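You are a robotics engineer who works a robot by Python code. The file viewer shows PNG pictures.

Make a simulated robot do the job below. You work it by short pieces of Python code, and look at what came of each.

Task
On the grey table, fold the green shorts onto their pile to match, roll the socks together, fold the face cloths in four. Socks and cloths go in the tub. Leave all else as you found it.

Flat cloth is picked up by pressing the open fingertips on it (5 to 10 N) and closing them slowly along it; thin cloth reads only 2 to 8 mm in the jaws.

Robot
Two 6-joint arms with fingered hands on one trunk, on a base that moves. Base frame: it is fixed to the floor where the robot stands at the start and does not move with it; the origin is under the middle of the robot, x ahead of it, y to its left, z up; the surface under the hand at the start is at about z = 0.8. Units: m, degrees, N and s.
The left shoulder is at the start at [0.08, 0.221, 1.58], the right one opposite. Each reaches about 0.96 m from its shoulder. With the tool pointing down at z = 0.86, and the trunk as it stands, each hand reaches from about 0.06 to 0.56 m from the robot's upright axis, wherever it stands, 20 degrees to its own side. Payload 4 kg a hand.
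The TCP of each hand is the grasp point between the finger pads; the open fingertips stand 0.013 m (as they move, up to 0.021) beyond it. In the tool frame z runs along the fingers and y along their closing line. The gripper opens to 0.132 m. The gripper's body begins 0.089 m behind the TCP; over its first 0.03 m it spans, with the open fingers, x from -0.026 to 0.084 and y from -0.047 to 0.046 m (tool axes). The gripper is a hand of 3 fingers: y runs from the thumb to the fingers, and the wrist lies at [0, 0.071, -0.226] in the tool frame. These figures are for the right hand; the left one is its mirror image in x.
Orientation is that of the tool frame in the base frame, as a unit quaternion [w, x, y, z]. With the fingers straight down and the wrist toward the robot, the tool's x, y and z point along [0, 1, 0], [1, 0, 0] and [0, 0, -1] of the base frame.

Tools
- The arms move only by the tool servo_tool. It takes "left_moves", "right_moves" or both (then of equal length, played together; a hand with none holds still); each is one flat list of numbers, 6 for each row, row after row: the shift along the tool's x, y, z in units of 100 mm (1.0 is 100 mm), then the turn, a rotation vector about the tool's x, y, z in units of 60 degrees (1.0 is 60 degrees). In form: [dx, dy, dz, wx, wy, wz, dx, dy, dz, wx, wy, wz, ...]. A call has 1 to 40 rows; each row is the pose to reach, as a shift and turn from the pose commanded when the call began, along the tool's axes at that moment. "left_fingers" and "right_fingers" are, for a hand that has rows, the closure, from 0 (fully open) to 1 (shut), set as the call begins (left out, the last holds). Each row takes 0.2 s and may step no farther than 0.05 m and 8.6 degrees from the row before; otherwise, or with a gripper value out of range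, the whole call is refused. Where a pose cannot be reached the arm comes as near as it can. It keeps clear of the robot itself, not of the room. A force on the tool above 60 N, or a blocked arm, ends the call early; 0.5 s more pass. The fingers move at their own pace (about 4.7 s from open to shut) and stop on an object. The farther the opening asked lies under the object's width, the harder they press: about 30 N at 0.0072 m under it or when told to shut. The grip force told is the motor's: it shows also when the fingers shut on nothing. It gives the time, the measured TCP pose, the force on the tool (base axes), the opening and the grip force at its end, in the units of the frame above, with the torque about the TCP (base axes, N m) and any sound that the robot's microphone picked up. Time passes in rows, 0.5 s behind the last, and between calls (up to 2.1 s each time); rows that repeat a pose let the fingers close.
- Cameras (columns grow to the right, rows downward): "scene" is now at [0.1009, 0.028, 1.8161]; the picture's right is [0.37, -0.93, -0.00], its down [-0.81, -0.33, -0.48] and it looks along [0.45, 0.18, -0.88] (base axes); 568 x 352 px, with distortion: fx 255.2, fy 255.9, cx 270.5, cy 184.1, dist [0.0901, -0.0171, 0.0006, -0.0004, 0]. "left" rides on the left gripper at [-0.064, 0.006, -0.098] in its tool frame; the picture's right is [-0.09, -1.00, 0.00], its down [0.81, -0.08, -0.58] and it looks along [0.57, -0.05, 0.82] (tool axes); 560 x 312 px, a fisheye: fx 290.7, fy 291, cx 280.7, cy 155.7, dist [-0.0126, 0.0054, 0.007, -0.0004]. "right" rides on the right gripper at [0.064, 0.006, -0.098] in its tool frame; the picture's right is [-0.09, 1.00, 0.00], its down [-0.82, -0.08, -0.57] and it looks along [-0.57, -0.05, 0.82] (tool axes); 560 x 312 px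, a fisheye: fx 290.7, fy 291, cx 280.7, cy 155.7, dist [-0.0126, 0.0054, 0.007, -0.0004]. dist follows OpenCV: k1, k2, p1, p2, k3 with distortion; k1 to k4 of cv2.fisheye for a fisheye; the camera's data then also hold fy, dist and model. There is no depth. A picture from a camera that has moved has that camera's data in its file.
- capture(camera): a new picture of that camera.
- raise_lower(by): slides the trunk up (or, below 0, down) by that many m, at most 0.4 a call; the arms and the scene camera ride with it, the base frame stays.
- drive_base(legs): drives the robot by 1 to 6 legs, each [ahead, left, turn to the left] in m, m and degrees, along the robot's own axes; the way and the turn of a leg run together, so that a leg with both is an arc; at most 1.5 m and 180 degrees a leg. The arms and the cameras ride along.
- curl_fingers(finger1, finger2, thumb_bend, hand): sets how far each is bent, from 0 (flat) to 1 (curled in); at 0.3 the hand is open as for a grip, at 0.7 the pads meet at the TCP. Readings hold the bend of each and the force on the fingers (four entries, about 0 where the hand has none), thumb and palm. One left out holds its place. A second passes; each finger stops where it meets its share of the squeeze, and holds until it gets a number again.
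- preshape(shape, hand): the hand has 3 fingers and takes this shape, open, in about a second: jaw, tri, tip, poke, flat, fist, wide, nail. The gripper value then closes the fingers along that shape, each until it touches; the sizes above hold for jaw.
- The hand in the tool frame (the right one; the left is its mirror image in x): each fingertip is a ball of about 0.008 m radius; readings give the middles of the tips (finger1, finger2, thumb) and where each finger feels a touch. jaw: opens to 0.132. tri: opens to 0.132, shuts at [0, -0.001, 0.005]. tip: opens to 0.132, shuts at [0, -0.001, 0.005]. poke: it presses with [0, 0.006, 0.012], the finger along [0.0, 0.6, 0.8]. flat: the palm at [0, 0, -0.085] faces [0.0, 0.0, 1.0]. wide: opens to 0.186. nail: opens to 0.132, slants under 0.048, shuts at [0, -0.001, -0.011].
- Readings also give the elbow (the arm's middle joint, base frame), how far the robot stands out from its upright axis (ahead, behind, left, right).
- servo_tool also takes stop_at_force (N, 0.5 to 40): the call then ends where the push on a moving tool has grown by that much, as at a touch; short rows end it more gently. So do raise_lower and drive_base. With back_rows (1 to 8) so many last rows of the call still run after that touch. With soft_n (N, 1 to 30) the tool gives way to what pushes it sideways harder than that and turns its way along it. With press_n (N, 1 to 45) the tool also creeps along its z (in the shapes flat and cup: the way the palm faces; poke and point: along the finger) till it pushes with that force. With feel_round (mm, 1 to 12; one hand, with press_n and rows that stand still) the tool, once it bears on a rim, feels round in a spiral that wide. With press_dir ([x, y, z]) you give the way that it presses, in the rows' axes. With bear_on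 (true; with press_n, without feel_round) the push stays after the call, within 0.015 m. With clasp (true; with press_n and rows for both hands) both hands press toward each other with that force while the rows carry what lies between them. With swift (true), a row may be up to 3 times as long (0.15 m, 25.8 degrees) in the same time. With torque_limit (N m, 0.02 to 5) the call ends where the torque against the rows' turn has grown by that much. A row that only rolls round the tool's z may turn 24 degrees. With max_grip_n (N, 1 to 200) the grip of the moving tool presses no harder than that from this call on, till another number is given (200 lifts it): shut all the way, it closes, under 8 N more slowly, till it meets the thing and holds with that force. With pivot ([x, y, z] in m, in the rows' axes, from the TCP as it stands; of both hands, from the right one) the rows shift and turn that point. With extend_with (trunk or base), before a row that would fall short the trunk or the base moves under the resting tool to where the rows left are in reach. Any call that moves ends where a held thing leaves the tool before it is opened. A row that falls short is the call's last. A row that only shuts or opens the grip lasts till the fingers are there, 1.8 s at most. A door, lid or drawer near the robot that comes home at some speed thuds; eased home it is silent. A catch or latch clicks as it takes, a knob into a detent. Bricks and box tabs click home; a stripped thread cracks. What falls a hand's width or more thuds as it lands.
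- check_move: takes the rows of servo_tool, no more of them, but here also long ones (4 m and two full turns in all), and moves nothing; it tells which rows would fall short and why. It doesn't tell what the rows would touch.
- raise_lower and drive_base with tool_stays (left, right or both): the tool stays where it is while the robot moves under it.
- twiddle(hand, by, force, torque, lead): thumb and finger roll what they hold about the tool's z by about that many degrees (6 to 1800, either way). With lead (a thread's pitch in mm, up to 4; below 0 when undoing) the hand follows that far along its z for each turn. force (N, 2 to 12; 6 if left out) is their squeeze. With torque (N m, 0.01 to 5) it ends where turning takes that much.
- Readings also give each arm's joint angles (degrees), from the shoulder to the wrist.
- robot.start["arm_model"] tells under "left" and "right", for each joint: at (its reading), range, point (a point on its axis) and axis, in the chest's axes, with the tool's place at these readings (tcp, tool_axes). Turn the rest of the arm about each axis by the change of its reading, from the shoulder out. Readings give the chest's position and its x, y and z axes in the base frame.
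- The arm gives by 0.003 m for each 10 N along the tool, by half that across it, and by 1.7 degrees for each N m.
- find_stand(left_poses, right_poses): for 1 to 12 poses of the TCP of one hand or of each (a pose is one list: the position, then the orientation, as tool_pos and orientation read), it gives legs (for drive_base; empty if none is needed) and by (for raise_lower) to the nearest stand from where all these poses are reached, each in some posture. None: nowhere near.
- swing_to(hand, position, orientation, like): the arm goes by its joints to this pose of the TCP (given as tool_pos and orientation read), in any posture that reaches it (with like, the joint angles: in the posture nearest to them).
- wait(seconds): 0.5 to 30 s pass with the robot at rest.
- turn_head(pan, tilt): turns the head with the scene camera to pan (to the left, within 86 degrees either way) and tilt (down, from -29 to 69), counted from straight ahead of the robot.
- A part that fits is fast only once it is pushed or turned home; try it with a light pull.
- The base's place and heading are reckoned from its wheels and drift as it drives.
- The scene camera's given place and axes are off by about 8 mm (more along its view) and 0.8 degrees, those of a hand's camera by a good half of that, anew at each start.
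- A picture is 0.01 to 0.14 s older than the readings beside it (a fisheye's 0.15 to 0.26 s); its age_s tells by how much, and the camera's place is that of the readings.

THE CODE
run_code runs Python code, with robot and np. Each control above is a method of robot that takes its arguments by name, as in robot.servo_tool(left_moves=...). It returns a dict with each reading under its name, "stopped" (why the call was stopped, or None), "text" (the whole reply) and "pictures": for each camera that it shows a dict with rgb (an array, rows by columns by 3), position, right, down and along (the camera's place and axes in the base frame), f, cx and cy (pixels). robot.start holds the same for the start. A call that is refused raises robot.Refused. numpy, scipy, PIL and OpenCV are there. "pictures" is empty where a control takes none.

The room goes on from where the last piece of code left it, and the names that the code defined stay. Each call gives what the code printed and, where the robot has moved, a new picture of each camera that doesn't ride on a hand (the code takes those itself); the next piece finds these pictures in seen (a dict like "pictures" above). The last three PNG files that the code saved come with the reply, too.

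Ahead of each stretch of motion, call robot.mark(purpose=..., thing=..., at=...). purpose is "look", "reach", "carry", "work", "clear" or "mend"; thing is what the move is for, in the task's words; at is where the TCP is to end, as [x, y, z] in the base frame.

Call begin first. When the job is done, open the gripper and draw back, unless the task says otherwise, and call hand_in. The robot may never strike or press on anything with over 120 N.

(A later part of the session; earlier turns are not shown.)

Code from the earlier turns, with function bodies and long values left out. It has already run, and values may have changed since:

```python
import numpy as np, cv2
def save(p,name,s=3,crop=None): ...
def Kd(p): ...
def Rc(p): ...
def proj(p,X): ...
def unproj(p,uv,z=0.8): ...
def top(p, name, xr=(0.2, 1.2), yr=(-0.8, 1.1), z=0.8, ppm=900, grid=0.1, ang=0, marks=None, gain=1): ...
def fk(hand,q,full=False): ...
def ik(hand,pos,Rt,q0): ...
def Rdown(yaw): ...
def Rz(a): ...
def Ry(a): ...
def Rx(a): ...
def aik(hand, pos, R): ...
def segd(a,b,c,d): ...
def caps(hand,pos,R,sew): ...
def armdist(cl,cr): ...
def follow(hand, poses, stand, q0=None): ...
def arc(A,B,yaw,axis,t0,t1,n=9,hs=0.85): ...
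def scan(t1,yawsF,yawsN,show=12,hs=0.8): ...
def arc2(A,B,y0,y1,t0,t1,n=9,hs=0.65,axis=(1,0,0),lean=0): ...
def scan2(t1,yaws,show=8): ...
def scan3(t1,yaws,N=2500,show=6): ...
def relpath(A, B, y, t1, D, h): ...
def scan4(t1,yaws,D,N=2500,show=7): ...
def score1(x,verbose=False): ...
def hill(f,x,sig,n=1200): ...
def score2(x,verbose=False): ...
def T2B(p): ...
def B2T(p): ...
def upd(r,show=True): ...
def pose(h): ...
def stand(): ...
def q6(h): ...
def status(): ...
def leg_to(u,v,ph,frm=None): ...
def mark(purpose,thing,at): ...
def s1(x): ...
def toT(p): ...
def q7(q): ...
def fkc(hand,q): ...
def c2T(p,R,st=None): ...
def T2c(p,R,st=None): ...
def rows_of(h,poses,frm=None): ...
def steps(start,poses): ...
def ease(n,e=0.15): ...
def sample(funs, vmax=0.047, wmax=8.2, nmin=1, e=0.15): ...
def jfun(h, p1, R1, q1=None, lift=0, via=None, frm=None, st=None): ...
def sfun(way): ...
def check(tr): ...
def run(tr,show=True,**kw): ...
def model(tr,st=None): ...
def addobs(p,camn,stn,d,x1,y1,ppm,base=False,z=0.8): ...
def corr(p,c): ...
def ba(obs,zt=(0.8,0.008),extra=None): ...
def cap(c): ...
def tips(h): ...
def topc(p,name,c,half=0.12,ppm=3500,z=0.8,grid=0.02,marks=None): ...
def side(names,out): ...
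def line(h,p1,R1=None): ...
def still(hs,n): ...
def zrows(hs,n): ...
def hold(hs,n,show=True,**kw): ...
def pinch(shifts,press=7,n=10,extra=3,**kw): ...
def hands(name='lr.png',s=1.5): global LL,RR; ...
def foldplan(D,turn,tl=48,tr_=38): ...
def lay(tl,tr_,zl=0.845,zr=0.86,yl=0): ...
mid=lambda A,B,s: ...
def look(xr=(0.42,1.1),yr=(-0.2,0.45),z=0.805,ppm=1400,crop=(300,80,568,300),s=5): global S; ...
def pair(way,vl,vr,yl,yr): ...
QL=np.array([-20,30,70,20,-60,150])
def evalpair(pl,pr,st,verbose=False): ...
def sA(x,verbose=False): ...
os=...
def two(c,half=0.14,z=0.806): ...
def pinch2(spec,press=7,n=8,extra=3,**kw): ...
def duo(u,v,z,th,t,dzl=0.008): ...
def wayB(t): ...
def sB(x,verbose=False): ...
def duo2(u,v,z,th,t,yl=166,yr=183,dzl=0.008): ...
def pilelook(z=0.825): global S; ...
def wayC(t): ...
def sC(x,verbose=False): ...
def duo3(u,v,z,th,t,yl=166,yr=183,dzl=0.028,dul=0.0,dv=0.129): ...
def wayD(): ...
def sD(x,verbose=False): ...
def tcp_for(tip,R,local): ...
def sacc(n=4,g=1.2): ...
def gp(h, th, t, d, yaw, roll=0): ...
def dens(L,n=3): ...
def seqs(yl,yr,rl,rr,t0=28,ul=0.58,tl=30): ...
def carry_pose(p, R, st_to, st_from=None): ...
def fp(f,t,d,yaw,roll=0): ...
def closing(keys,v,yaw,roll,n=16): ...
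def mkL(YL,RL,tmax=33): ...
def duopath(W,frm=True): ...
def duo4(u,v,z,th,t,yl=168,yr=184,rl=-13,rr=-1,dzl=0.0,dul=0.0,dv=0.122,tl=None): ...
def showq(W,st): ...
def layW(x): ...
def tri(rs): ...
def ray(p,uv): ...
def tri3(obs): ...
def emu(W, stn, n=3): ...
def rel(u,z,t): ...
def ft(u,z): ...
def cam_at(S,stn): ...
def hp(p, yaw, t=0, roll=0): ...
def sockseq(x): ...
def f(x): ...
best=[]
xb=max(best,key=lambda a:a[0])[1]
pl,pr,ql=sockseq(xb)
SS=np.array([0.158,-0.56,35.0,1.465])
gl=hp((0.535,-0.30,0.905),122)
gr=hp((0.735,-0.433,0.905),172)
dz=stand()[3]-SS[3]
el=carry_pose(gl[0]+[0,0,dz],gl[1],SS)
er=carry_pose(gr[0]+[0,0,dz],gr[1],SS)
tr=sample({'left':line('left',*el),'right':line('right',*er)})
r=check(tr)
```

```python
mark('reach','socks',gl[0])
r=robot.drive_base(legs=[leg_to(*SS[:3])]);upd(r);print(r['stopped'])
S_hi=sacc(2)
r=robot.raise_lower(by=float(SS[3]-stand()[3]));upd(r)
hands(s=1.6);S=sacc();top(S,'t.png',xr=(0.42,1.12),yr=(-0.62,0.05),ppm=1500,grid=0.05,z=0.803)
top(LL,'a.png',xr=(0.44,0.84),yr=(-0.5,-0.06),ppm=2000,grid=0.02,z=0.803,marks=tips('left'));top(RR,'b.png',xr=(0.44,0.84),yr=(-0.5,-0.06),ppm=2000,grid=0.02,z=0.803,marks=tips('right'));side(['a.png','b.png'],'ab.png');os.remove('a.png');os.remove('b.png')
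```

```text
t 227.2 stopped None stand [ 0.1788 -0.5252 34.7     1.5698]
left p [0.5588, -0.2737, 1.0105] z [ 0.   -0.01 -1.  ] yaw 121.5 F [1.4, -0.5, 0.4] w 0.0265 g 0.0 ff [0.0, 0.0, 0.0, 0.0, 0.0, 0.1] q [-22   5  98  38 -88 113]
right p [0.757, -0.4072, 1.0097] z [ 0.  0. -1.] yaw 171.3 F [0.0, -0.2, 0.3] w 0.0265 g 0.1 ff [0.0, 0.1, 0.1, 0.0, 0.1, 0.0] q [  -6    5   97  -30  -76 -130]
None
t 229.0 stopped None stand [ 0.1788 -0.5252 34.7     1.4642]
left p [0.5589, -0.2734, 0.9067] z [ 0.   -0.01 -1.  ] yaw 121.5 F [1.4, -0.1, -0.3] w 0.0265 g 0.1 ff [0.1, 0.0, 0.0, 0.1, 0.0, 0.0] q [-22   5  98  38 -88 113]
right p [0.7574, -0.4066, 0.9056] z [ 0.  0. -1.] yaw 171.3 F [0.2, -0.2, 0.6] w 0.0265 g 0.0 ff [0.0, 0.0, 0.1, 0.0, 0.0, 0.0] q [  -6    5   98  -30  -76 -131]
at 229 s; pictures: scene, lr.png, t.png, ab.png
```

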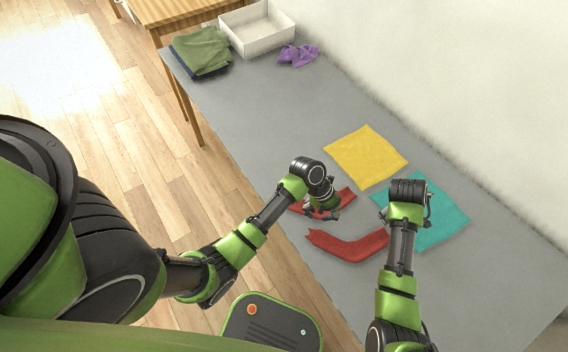

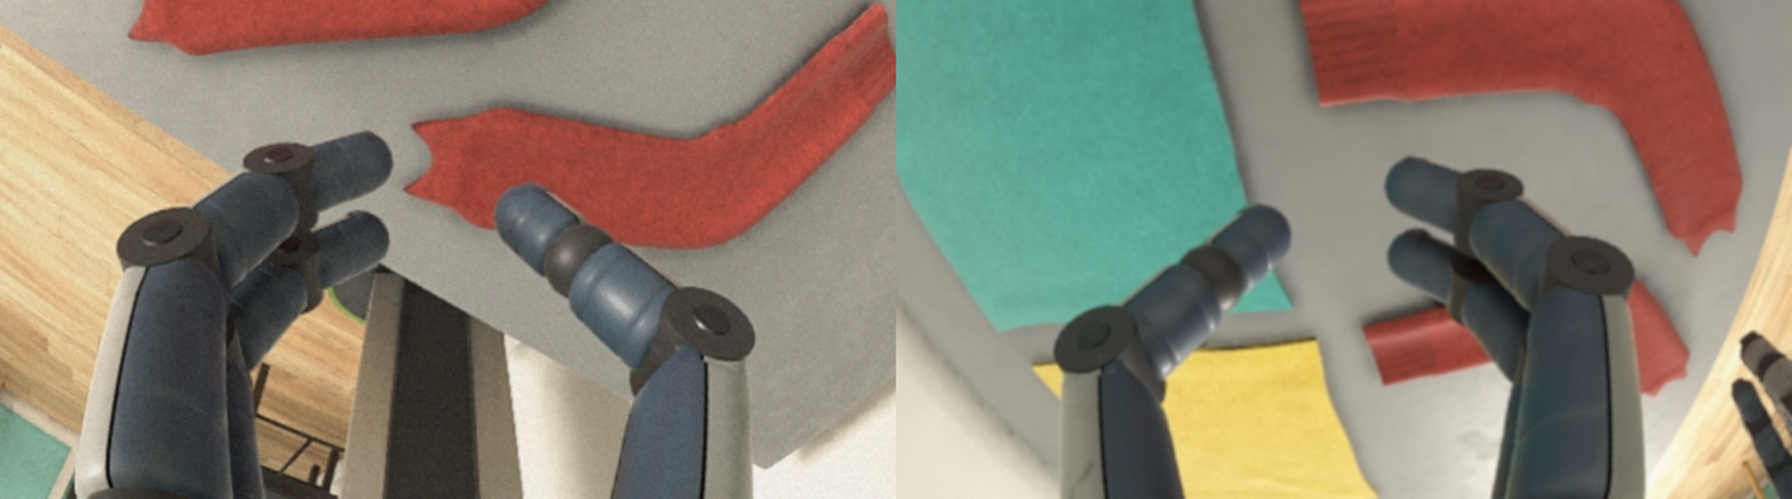

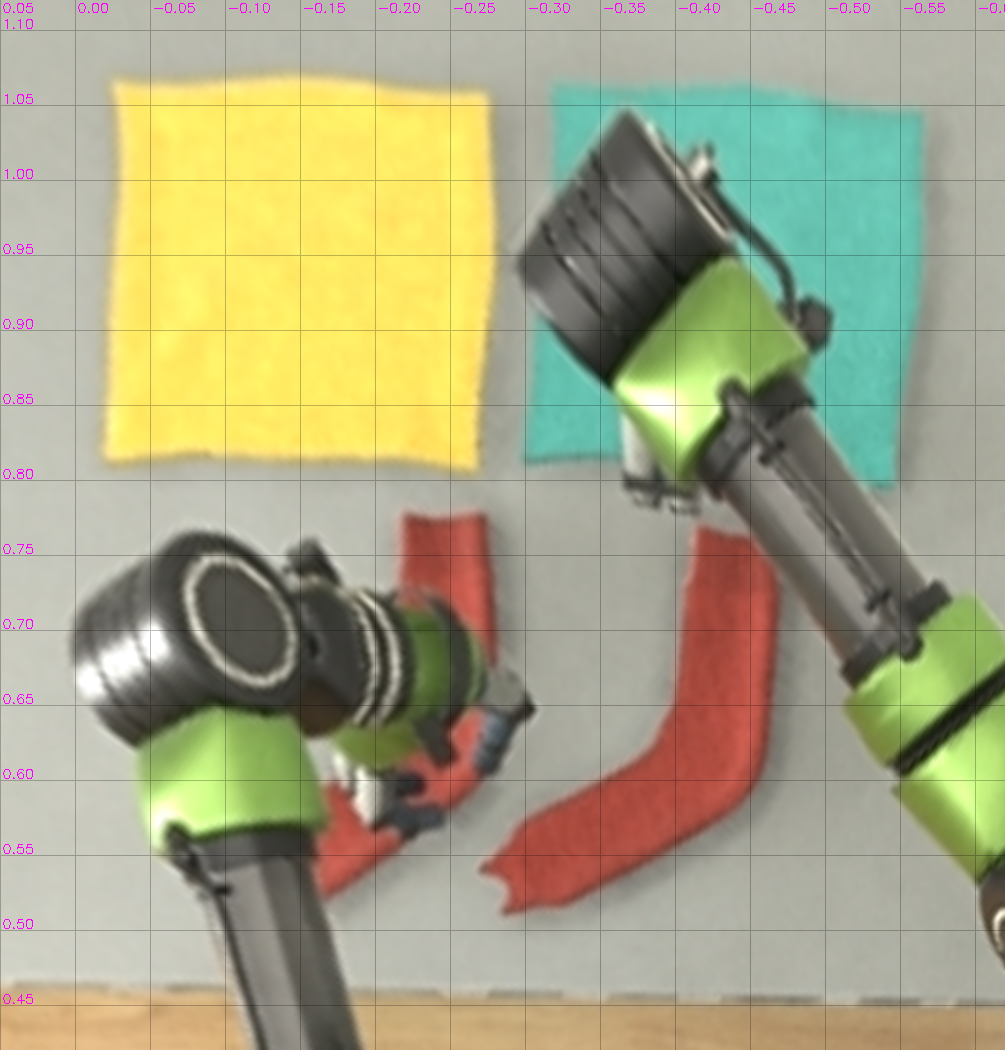

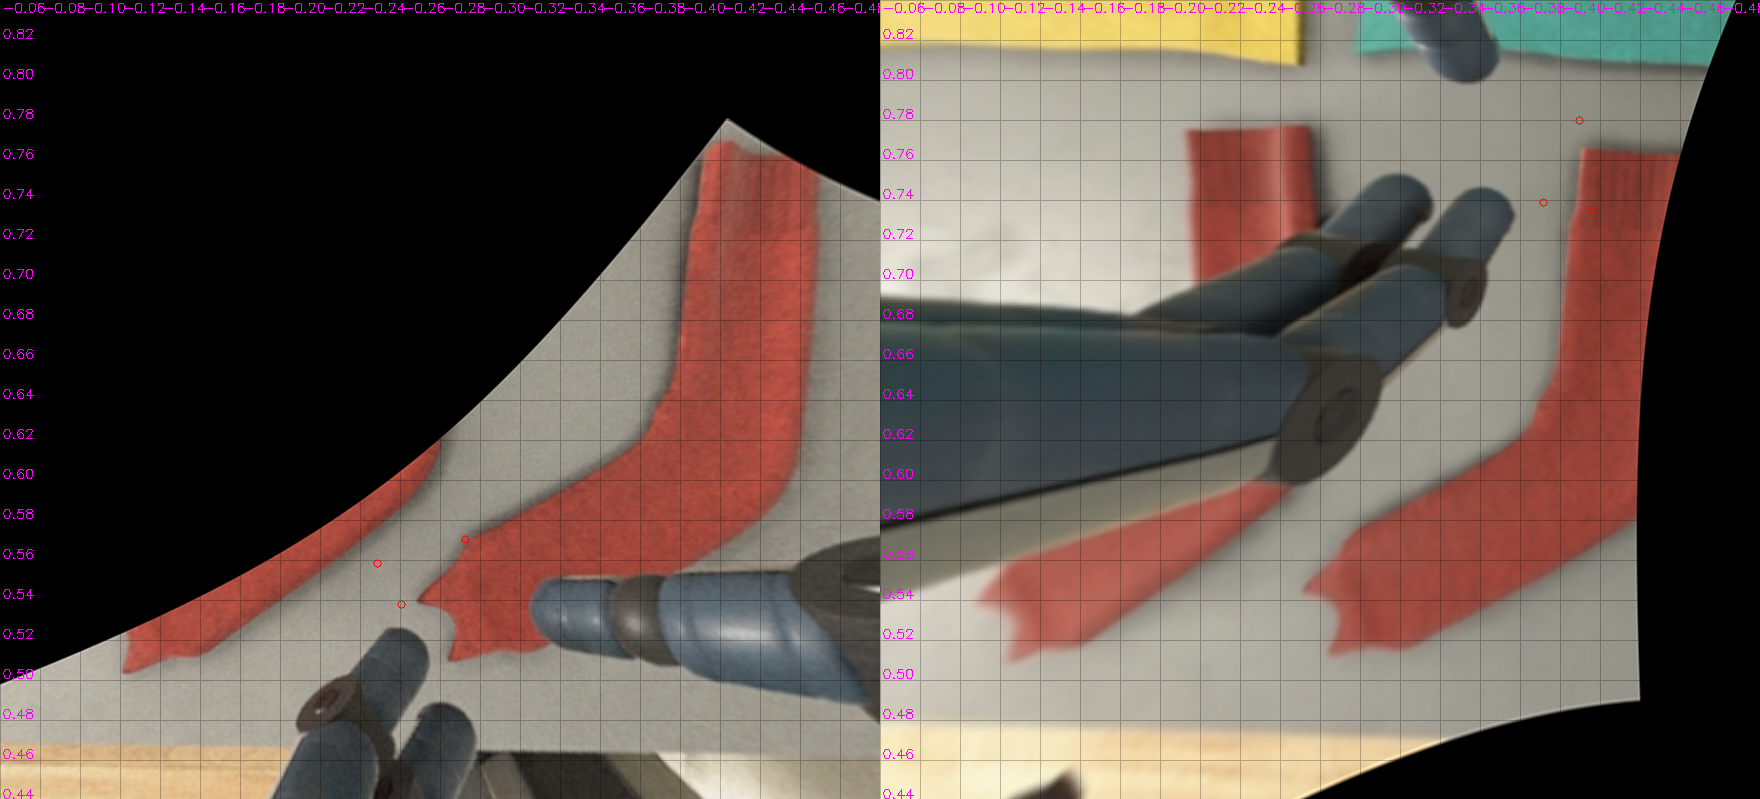

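```python
A=hp((0.544,-0.3134,0.8205),119);B=hp((0.735,-0.438,0.8205),176)
tr=sample({'left':sfun([pose('left'),(A[0]+[0.002,0.005,0.03],A[1]),A]),'right':sfun([pose('right'),(B[0]+[0.003,0.004,0.03],B[1]),B])},vmax=0.03);model(tr);r=check(tr)
if 'every row' in r['text']:
    mark('reach','socks',A[0])
    run(tr,False);hold(['left','right'],3,press_n=6)
    print(tips('left').round(4),tips('right').round(4))
    pinch({'left':-0.012,'right':0.012},press=6,n=5,extra=3)
    hands(s=1.6)
```

```text
left 4 margin 29.9 (array([-27.,   3.,  86.,  37., -85., 106.]), array([-24.,   4.,  96.,  38., -75., 112.])) zmin 0.82
right 4 margin 40.2 (array([  -5.,   -0.,   90.,  -30.,  -72., -132.]), array([  -3.,    4.,   96.,  -29.,  -61., -130.])) zmin 0.82
armdist 0.095
check: every row is in reach
left fingertips at the last pose, as now bent (base frame): [[0.59, -0.174, 0.815], [0.572, -0.19, 0.815], [0.61, -0.216, 0.816]]
right fingertips at the last pose, as now bent (base frame): [[0.788, -0.298, 0.815], [0.785, -0.274, 0.815], [0.829, -0.28, 0.816]]
4 rows; ["left joints allow a turn about the tool's z of: [70.0, -50.0]", "right joints allow a turn about the tool's z of: [100.0, -30.0]"]
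t 232.3 stopped None stand [ 0.1788 -0.5252 34.7     1.4647]
left p [0.5436, -0.313, 0.8151] z [ 0.  0. -1.] yaw 118.9 F [0.3, 0.6, 3.8] w 0.0269 g 0.1 ff [0.1, 0.0, 0.1, 0.0, 0.0, 0.1] q [-28   2  86  38 -74 105]
right p [0.7344, -0.4384, 0.8156] z [-0.  0. -1.] yaw 176.2 F [0.4, -0.8, 5.4] w 0.027 g 0.1 ff [0.1, 0.0, 0.0, 0.1, 0.0, 0.0] q [  -3   -1   89  -30  -60 -130]
[[ 0.5443 -0.2884  0.8101]
 [ 0.5229 -0.2992  0.8103]
 [ 0.5542 -0.3318  0.8113]] [[ 0.7125 -0.4495  0.811 ]
 [ 0.7144 -0.4253  0.8109]
 [ 0.7568 -0.4398  0.8126]]
t 234.5 stopped None stand [ 0.1788 -0.5252 34.7     1.4645]
left p [0.5491, -0.3232, 0.8147] z [ 0.  0. -1.] yaw 118.9 F [0.6, 0.3, 5.0] w 0.0 g 29.9 ff [0.1, 0.0, 0.0, 0.0, 0.0, 0.0] q [-29   3  85  38 -73 107]
right p [0.7229, -0.4369, 0.8156] z [-0.  0. -1.] yaw 176.4 F [-0.2, -0.3, 6.1] w 0.0 g 29.8 ff [0.0, 0.0, 0.1, 0.0, 0.0, 0.1] q [  -5   -2   91  -30  -61 -128]
at 235 s; pictures: scene, lr.png
```

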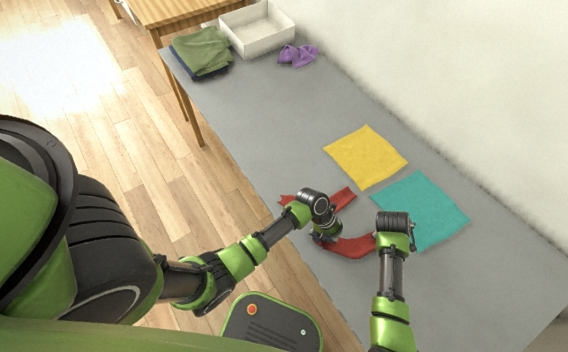

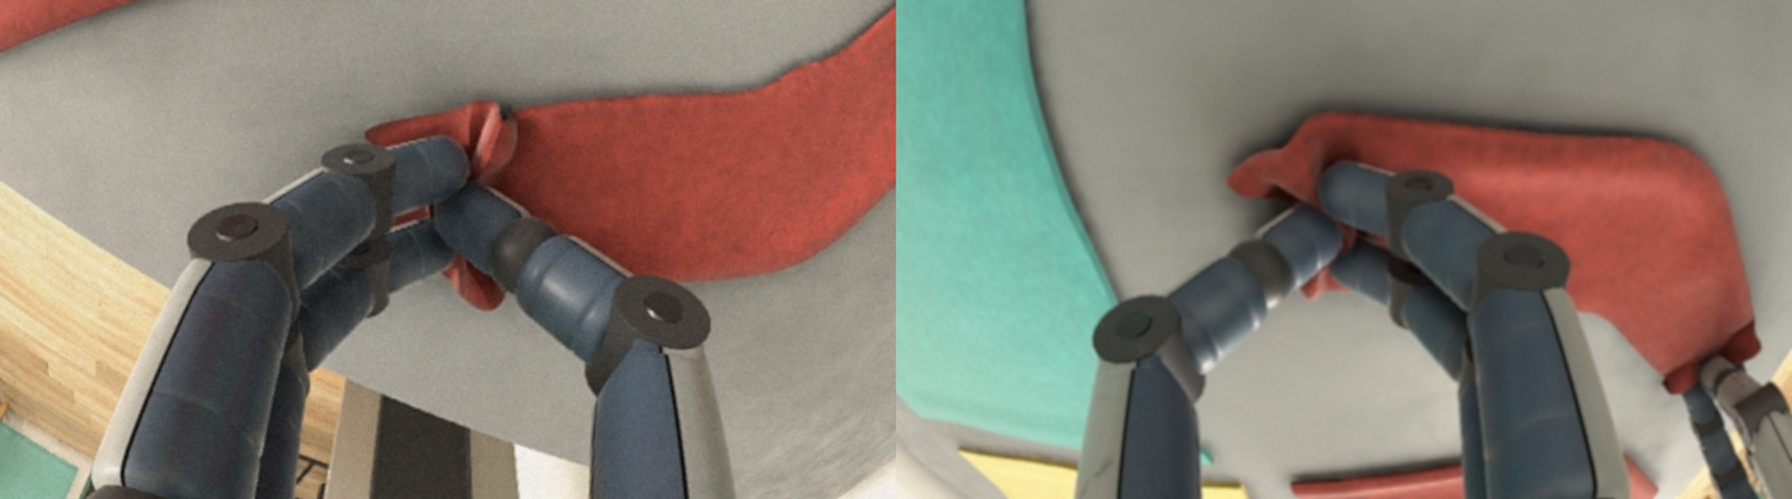

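```python
pl0,Rl0=pose('left');pr0,Rr0=pose('right');M0=(pl0+pr0)/2;hv=(pr0-pl0)/2;hv[2]=0
M1=np.array([0.6443,-0.202,0.8205]);n_=np.array([0.435,0.90,0]);heel=M1-0.083*n_
def sp(M,a): return (M-Rz(a)@hv,Rz(a)@Rl0),(M+Rz(a)@hv,Rz(a)@Rr0)
W=[sp(M0+[-0.004,0.008,0.04],1),sp(M0+[-0.015,0.05,0.085],4),sp(heel+0.012*n_+[0,0,0.088],7.3),sp(heel+0.047*n_+[0,0,0.072],7.3),sp(heel+0.075*n_+[0,0,0.04],7.3),sp(M1,7.3)]
tr=sample(duopath(W),vmax=0.028);model(tr);r=check(tr)
if 'every row' in r['text']:
    mark('carry','socks',W[-1][0][0])
    run(tr);hands(s=1.6);S=sacc();top(S,'t.png',xr=(0.42,0.84),yr=(-0.4,0.0),ppm=2000,grid=0.05,z=0.805);two((0.64,-0.2),0.18)
```

```text
left 12 margin 24.2 (array([-29.,   0.,  77.,  37., -91.,  95.]), array([ -7.,  10., 103.,  40., -75., 114.])) zmin 0.82
right 12 margin 37.7 (array([ -19.,   -2.,   60.,  -35.,  -75., -134.]), array([  -5.,   22.,  100.,  -28.,  -59., -117.])) zmin 0.82
armdist 0.079
check: every row is in reach
left fingertips at the last pose, as now bent (base frame): [[0.577, -0.034, 0.813], [0.561, -0.051, 0.813], [0.576, -0.049, 0.815]]
right fingertips at the last pose, as now bent (base frame): [[0.773, -0.108, 0.813], [0.767, -0.085, 0.813], [0.78, -0.094, 0.815]]
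t 237.5 stopped None stand [ 0.1788 -0.5252 34.7     1.4647]
left p [0.5503, -0.1562, 0.8184] z [-0. -0. -1.] yaw 126.3 F [0.9, 0.0, 1.6] w 0.0 g 30.4 ff [0.1, 0.0, 0.0, 0.0, 0.0, 0.0] q [ -7   9  78  40 -82  95]
right p [0.738, -0.2476, 0.8194] z [-0.01 -0.   -1.  ] yaw -176.7 F [0.3, -0.1, 3.4] w 0.0 g 29.9 ff [0.0, 0.0, 0.0, 0.0, 0.1, 0.0] q [ -20   22   61  -35  -60 -117]
12 rows; ["left joints allow a turn about the tool's z of: [70.0, -60.0]", "right joints allow a turn about the tool's z of: [60.0, -40.0]"]
at 238 s; pictures: scene, lr.png, t.png, ab.png
```

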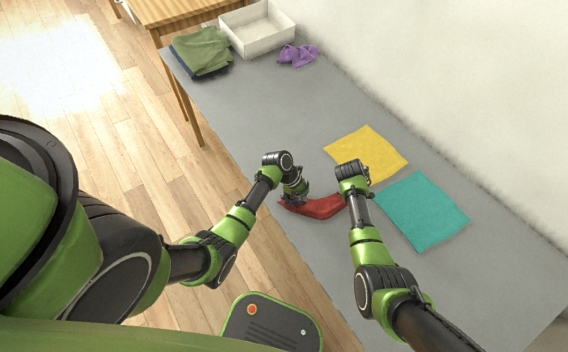

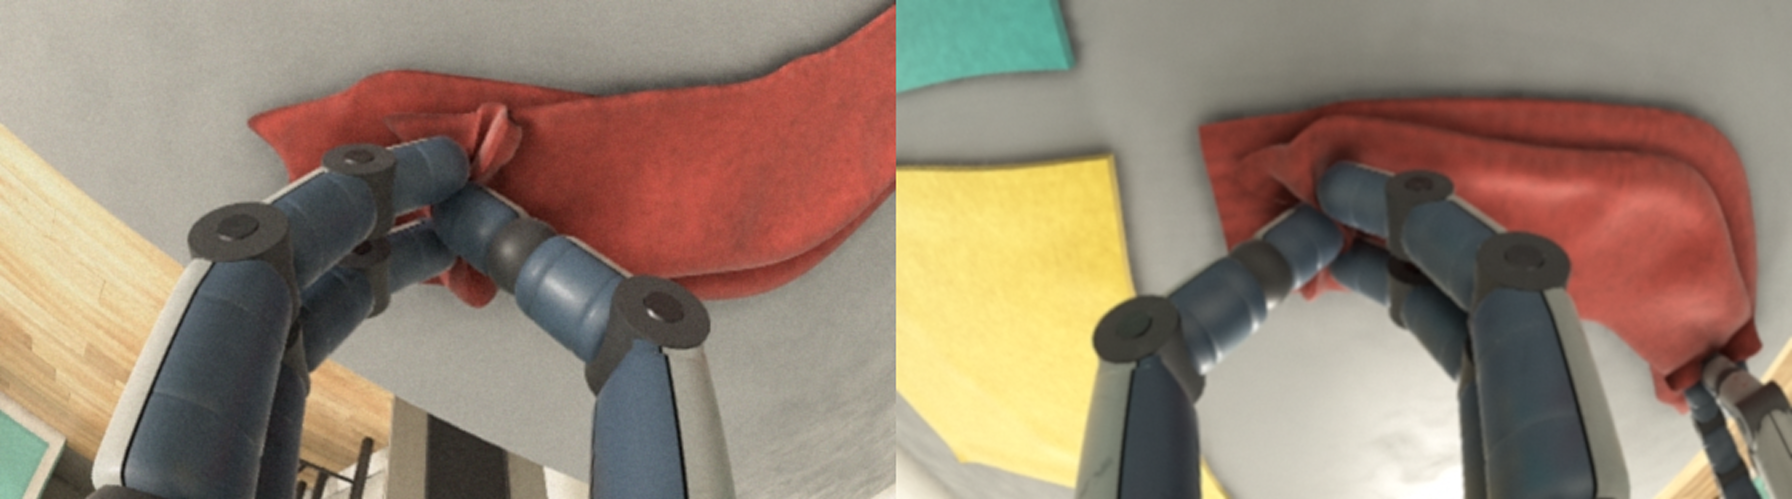

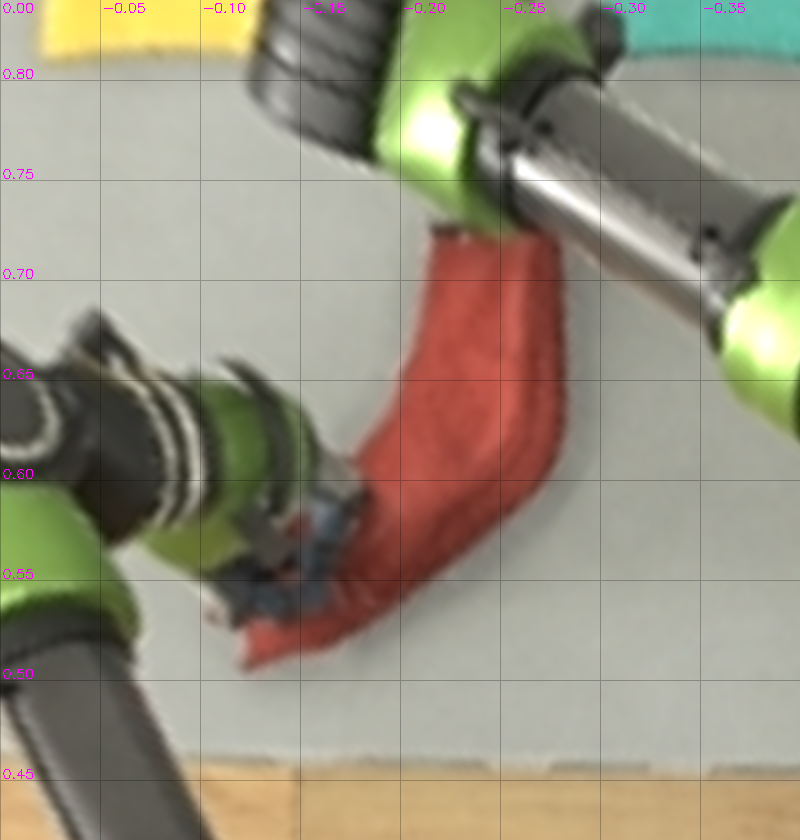

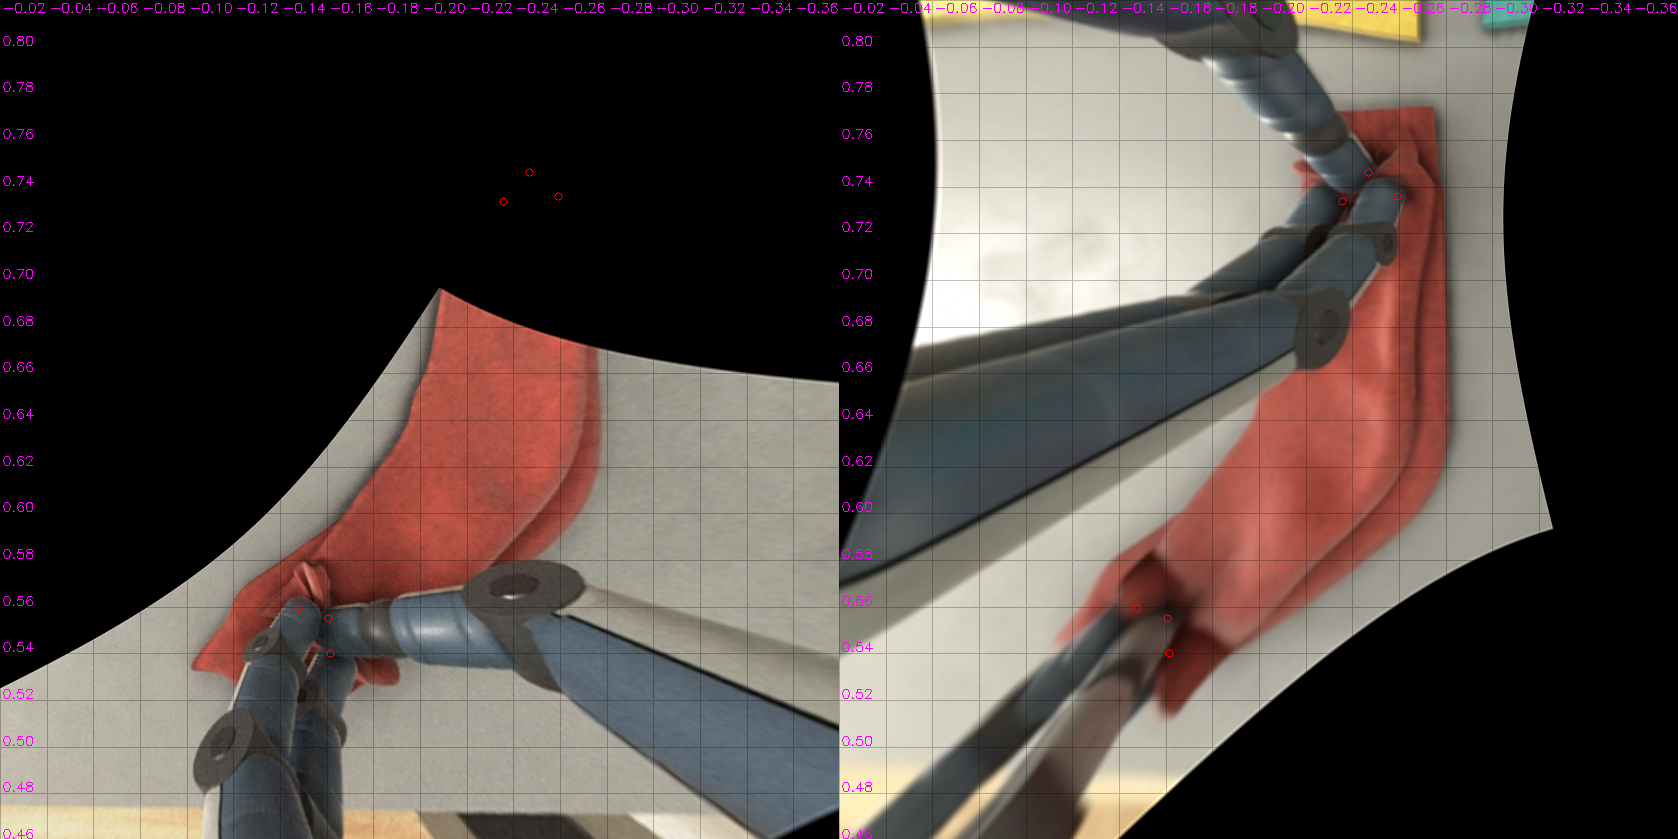

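```python
def thp(th,yaw,t,d,roll=0):
    R=hp((0,0,0),yaw,t,roll)[1];return tcp_for(th,R,[0,-d/2,0.004]),R
def fgp(f,yaw,t,d,roll=0):
    R=hp((0,0,0),yaw,t,roll)[1];return tcp_for(f,R,[0,d/2,0.005]),R
mark('work','socks',(0.47,-0.17,0.825))
o={'left_moves':[],'right_moves':[]}
for i in range(6):
    k=min(1,(i+1)/5);o['left_moves']+=[0,0.13*k,0,0,0,0];o['right_moves']+=[0,-0.13*k,0,0,0,0]
r=robot.servo_tool(**o,left_fingers=0.8,right_fingers=0.8);upd(r)
tl=tips('left');trr=tips('right');print(tl.round(4),trr.round(4))
hands(s=1.6);two((0.64,-0.2),0.18)
```

```text
t 240.2 stopped None stand [ 0.1788 -0.5252 34.7     1.4645]
left p [0.5427, -0.1456, 0.8181] z [-0. -0. -1.] yaw 126.4 F [2.2, -0.1, 0.9] w 0.0252 g 0.0 ff [0.0, 0.1, 0.0, 0.0, 0.0, 0.1] q [ -6   9  78  40 -83  94]
right p [0.7508, -0.2473, 0.8181] z [-0.01 -0.   -1.  ] yaw -176.7 F [0.2, 0.0, 0.3] w 0.0216 g 3.2 ff [0.0, 0.1, 0.0, 0.0, 0.0, 0.0] q [ -18   23   58  -35  -58 -118]
[[ 0.5398 -0.1217  0.8115]
 [ 0.5206 -0.1362  0.8132]
 [ 0.5555 -0.1631  0.8137]] [[ 0.7367 -0.2596  0.8148]
 [ 0.7344 -0.2368  0.8146]
 [ 0.7644 -0.2472  0.8162]]
at 240 s; pictures: scene, lr.png, ab.png
```

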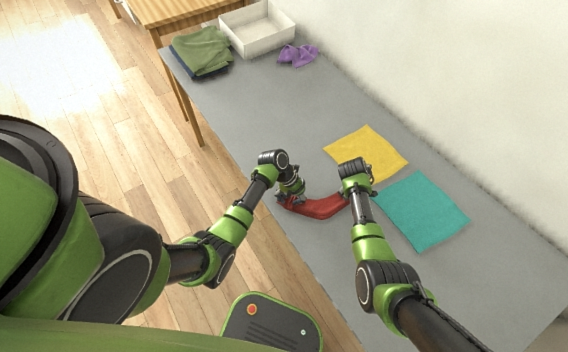

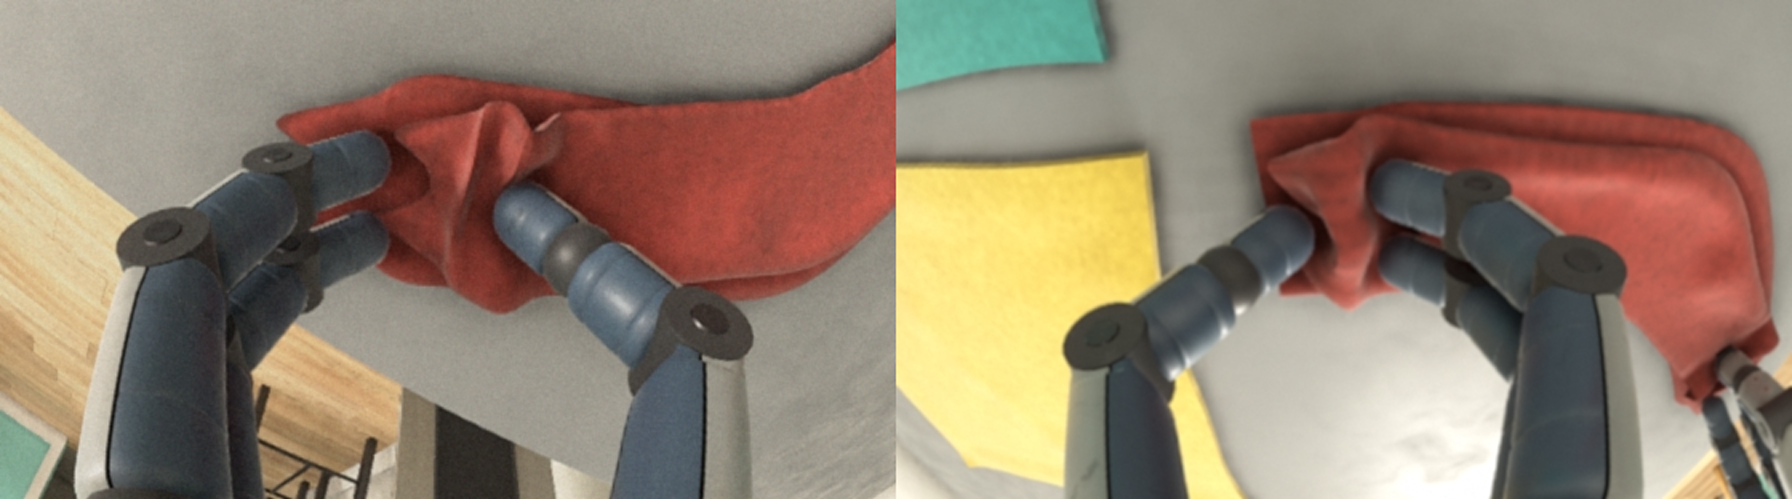

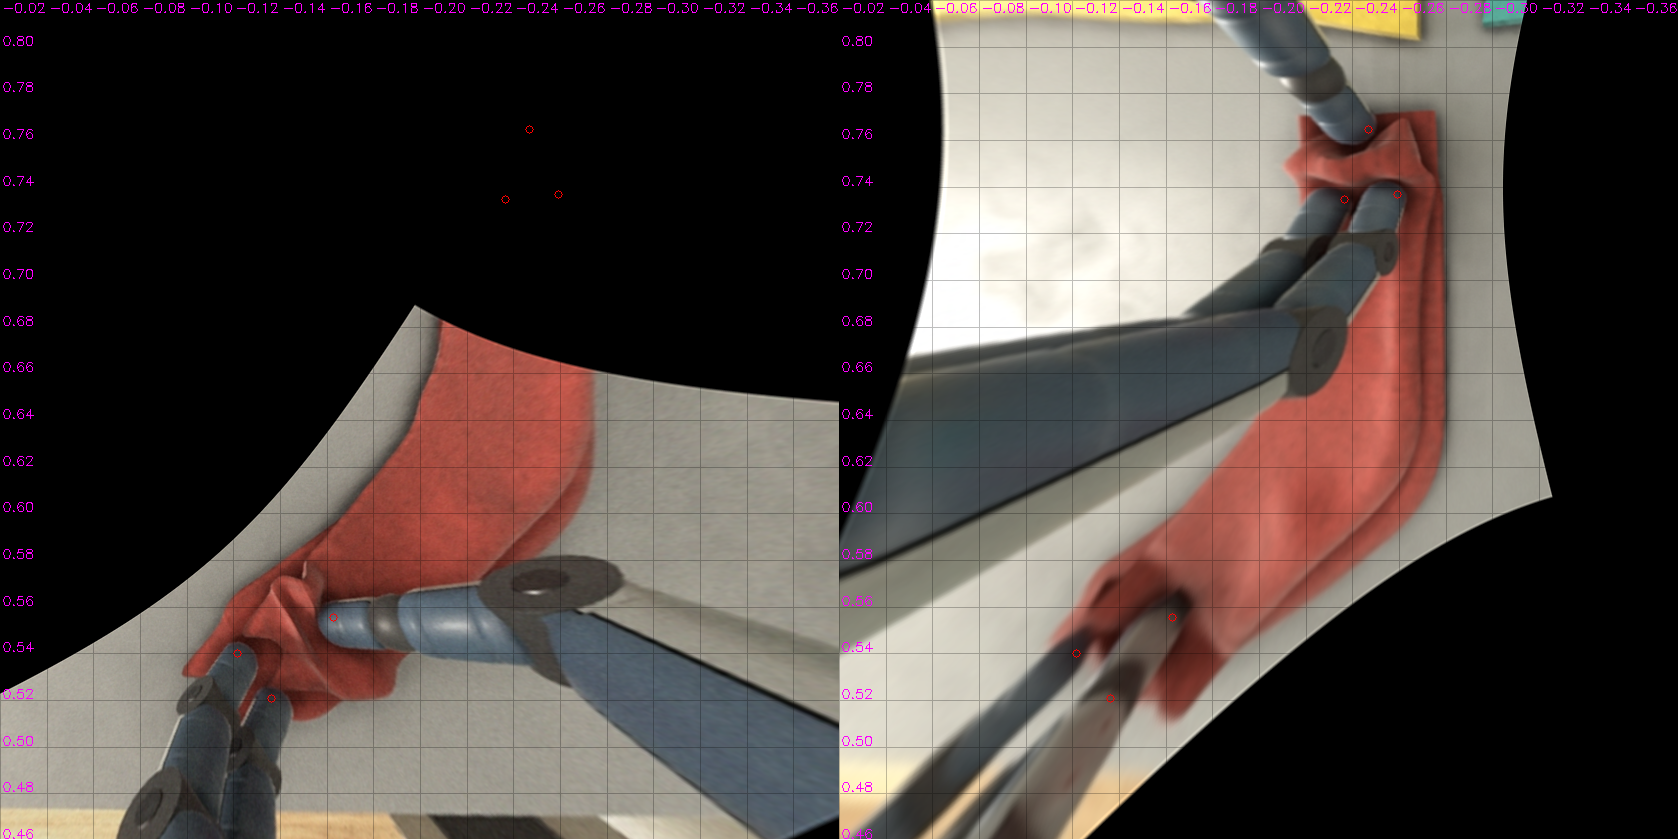

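```python
th0=tips('left')[2].copy();f0=tips('right')[:2].mean(0);th0[2]=0.8118;f0[2]=0.8128
th1=np.array([0.494,-0.185,0.8118])
def dg(s):
    a=20*s;t=th0+(th1-th0)*s;f_=t+Rz(a)@(f0-th0)
    return thp(t,126.4+a,-13,0.0425),fgp(f_,183.3+a,10,0.038)
t1=sample(duopath([dg(0)]),wmax=5)
t2=sample({'left':lambda s:dg(s)[0],'right':lambda s:dg(s)[1]},vmax=0.014,wmax=4)
tr={h:t1[h]+t2[h] for h in t1};model(tr);r=check(tr)
if 'every row' in r['text']:
    mark('work','socks',dg(1)[0][0])
    run(tr);print(tips('left').round(4),tips('right').round(4))
    hands(s=1.6);two((0.58,-0.18),0.18);S=sacc();save(S,'s.png',8,(240,160,380,260))
```

```text
left 9 margin 32.6 (array([-13.,  -1.,  77.,  23., -82.,  96.]), array([ -8.,  11.,  92.,  36., -76., 122.])) zmin 0.819
right 9 margin 35.8 (array([ -26.,   19.,   58.,  -48.,  -57., -123.]), array([ -19.,   23.,   62.,  -39.,  -45., -108.])) zmin 0.819
armdist 0.04
check: every row is in reach
left fingertips at the last pose, as now bent (base frame): [[0.487, -0.057, 0.819], [0.478, -0.079, 0.82], [0.522, -0.084, 0.812]]
right fingertips at the last pose, as now bent (base frame): [[0.729, -0.069, 0.814], [0.714, -0.05, 0.815], [0.745, -0.043, 0.821]]
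t 241.4 stopped stopped in row 4 (right hand): the held thing left the tool; the commanded pose is now the measured one stand [ 0.1788 -0.5252 34.7     1.4646]
left p [0.5387, -0.1493, 0.8214] z [-0.14  0.17 -0.98] yaw 127.9 F [2.6, 0.6, 2.1] w 0.026 g 0.0 ff [0.0, 0.0, 0.0, 0.0, 0.0, 0.1] q [-13   9  80  26 -82 104]
right p [0.7511, -0.2434, 0.8211] z [ 0.17  0.01 -0.98] yaw -175.2 F [1.0, -0.2, 0.9] w 0.029 g 0.1 ff [0.0, 0.1, 0.1, 0.0, 0.1, 0.0] q [ -22   19   62  -47  -55 -109]
9 rows; ["left joints allow a turn about the tool's z of: [60.0, -60.0]", "right joints allow a turn about the tool's z of: [80.0, -40.0]", 'stopped in row 4 (right hand): the held thing left the tool; the commanded pose is now the measured one']
[[ 0.5347 -0.1247  0.8196]
 [ 0.5161 -0.14    0.8212]
 [ 0.5511 -0.1653  0.8123]] [[ 0.7302 -0.2571  0.8123]
 [ 0.7297 -0.2331  0.8127]
 [ 0.7735 -0.2415  0.8214]]
at 242 s; pictures: scene, lr.png, ab.png, s.png
```

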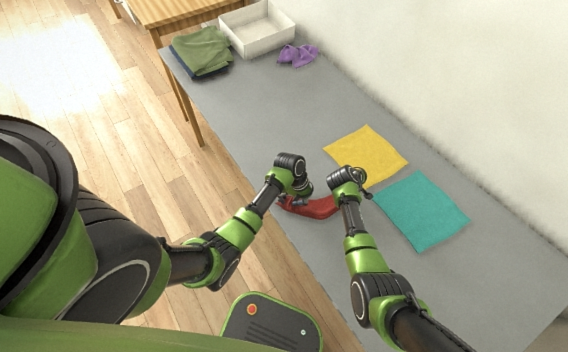

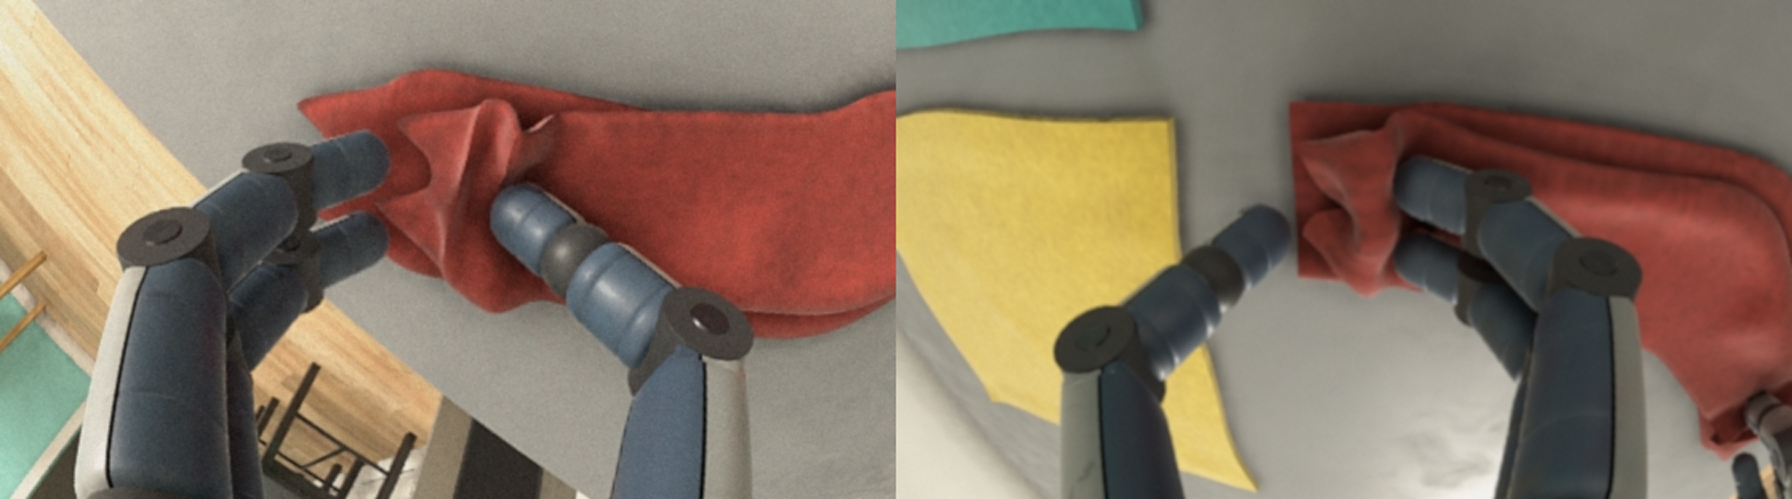

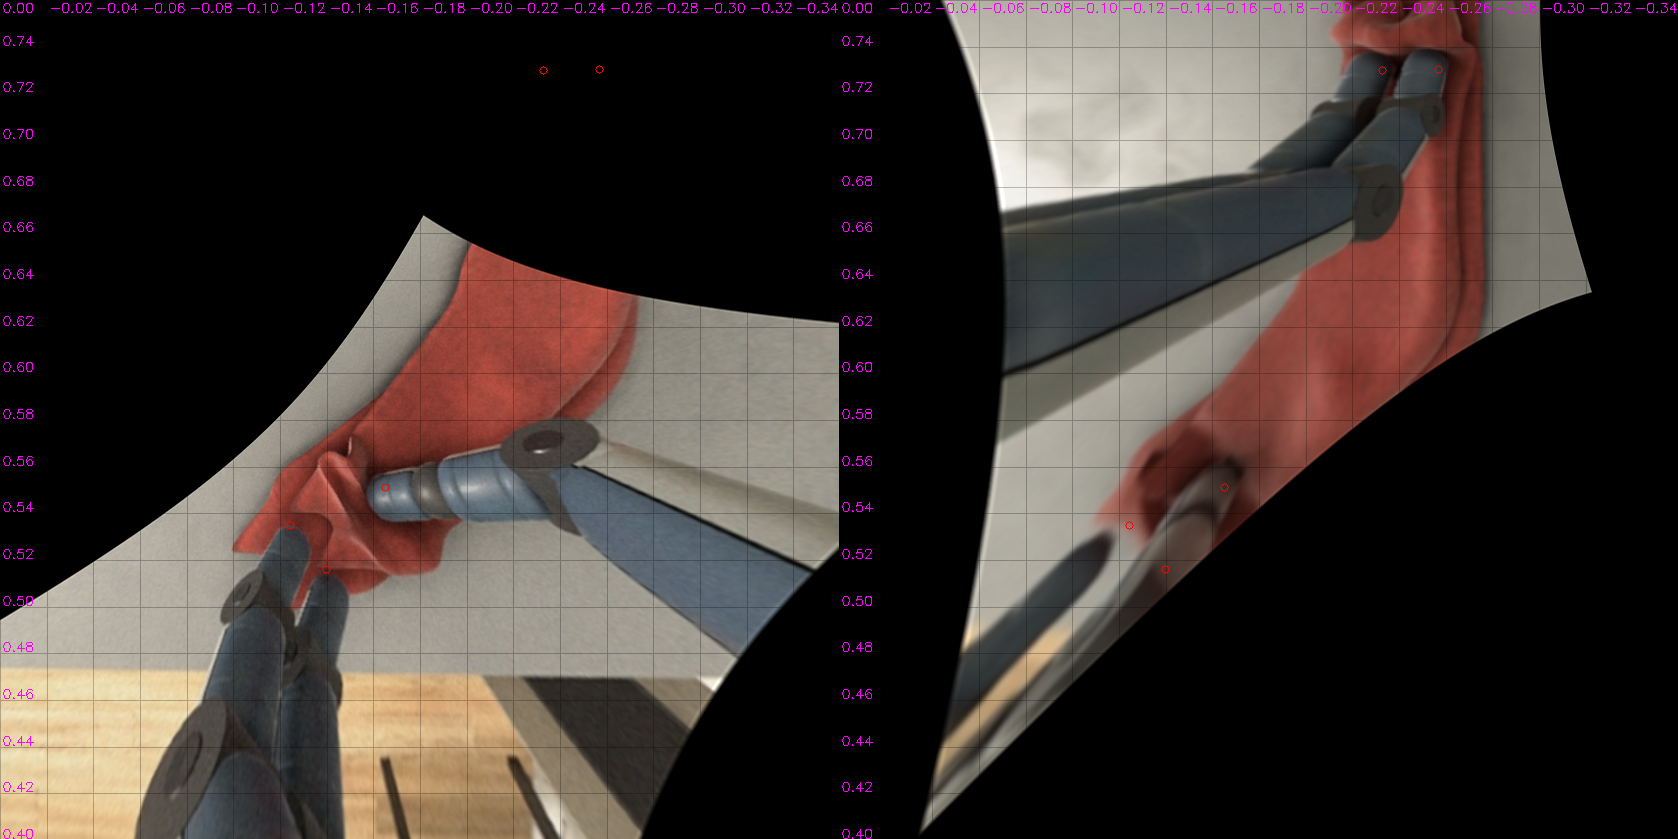

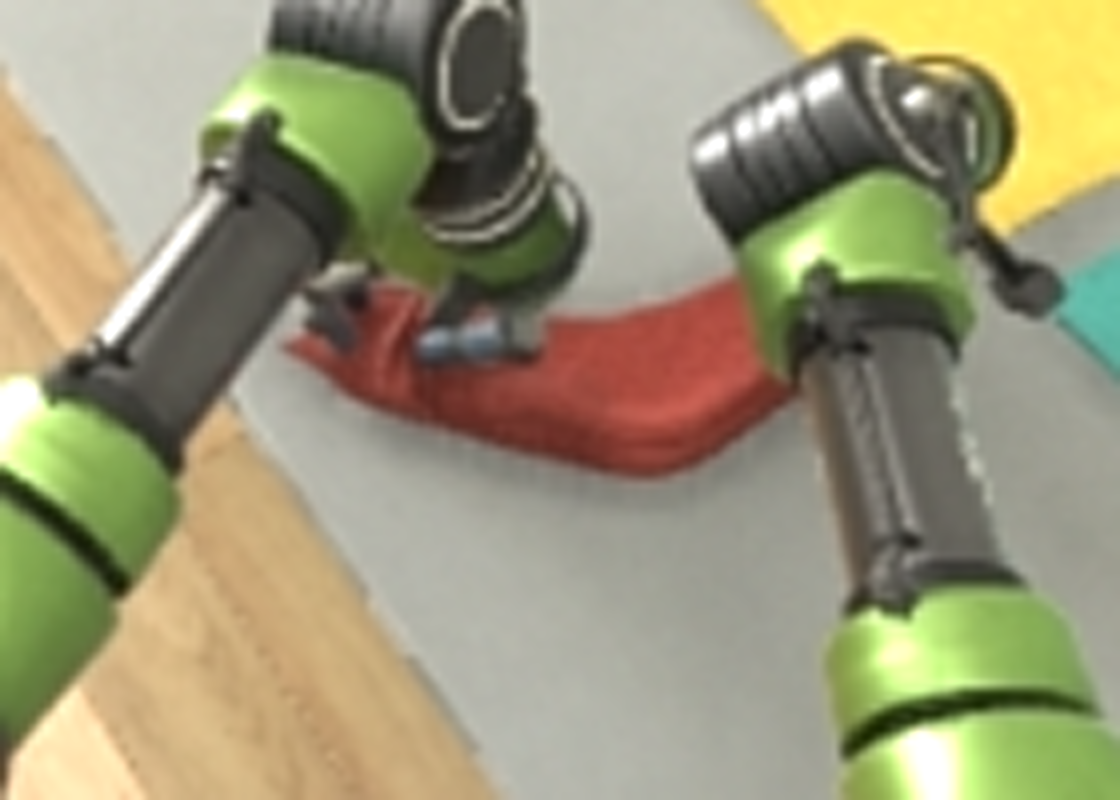

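```python
th0=tips('left')[2].copy();f0=tips('right')[:2].mean(0);th0[2]=0.8112;f0[2]=0.8115
th1=np.array([0.494,-0.185,0.8112])
def dg(s):
    a=18.5*s;t=th0+(th1-th0)*s;f_=t+Rz(a)@(f0-th0)
    return thp(t,127.9+a,-13,0.0425),fgp(f_,184.8+a,10,0.045)
tr=sample({'left':lambda s:dg(s)[0],'right':lambda s:dg(s)[1]},vmax=0.014,wmax=4)
model(tr);r=check(tr)
if 'every row' in r['text']:
    mark('work','socks',dg(1)[0][0])
    run(tr);print(tips('left').round(4),tips('right').round(4))
    hands(s=1.6);two((0.58,-0.18),0.18);S=sacc();save(S,'s.png',8,(240,160,380,260))
```

```text
left 6 margin 34.1 (array([-13.,  -1.,  81.,  23., -81., 106.]), array([-13.,   8.,  92.,  26., -76., 122.])) zmin 0.82
right 6 margin 38.2 (array([ -26.,   19.,   60.,  -47.,  -53., -123.]), array([ -22.,   20.,   62.,  -41.,  -45., -111.])) zmin 0.82
armdist 0.039
check: every row is in reach
left fingertips at the last pose, as now bent (base frame): [[0.487, -0.056, 0.819], [0.478, -0.079, 0.82], [0.522, -0.083, 0.811]]
right fingertips at the last pose, as now bent (base frame): [[0.722, -0.073, 0.812], [0.709, -0.052, 0.812], [0.752, -0.038, 0.82]]
t 243.7 stopped None stand [ 0.1788 -0.5252 34.7     1.4646]
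left p [0.4785, -0.1738, 0.8214] z [-0.18  0.12 -0.98] yaw 146.4 F [2.9, 0.1, 3.9] w 0.026 g 0.1 ff [0.0, 0.1, 0.0, 0.0, 0.0, 0.0] q [-13  -2  93  23 -76 122]
right p [0.7082, -0.1957, 0.8209] z [ 0.16  0.07 -0.99] yaw -156.6 F [0.3, 0.3, 1.5] w 0.0274 g 0.1 ff [0.1, 0.0, 0.0, 0.1, 0.0, 0.0] q [ -26   18   63  -40  -46 -123]
6 rows; ["left joints allow a turn about the tool's z of: [70.0, -40.0]", "right joints allow a turn about the tool's z of: [90.0, -30.0]"]
[[ 0.4668 -0.1517  0.8195]
 [ 0.454  -0.1722  0.8212]
 [ 0.4952 -0.185   0.8124]] [[ 0.6947 -0.2153  0.8123]
 [ 0.6854 -0.193   0.8124]
 [ 0.7288 -0.1867  0.8212]]
at 244 s; pictures: scene, lr.png, ab.png, s.png
```

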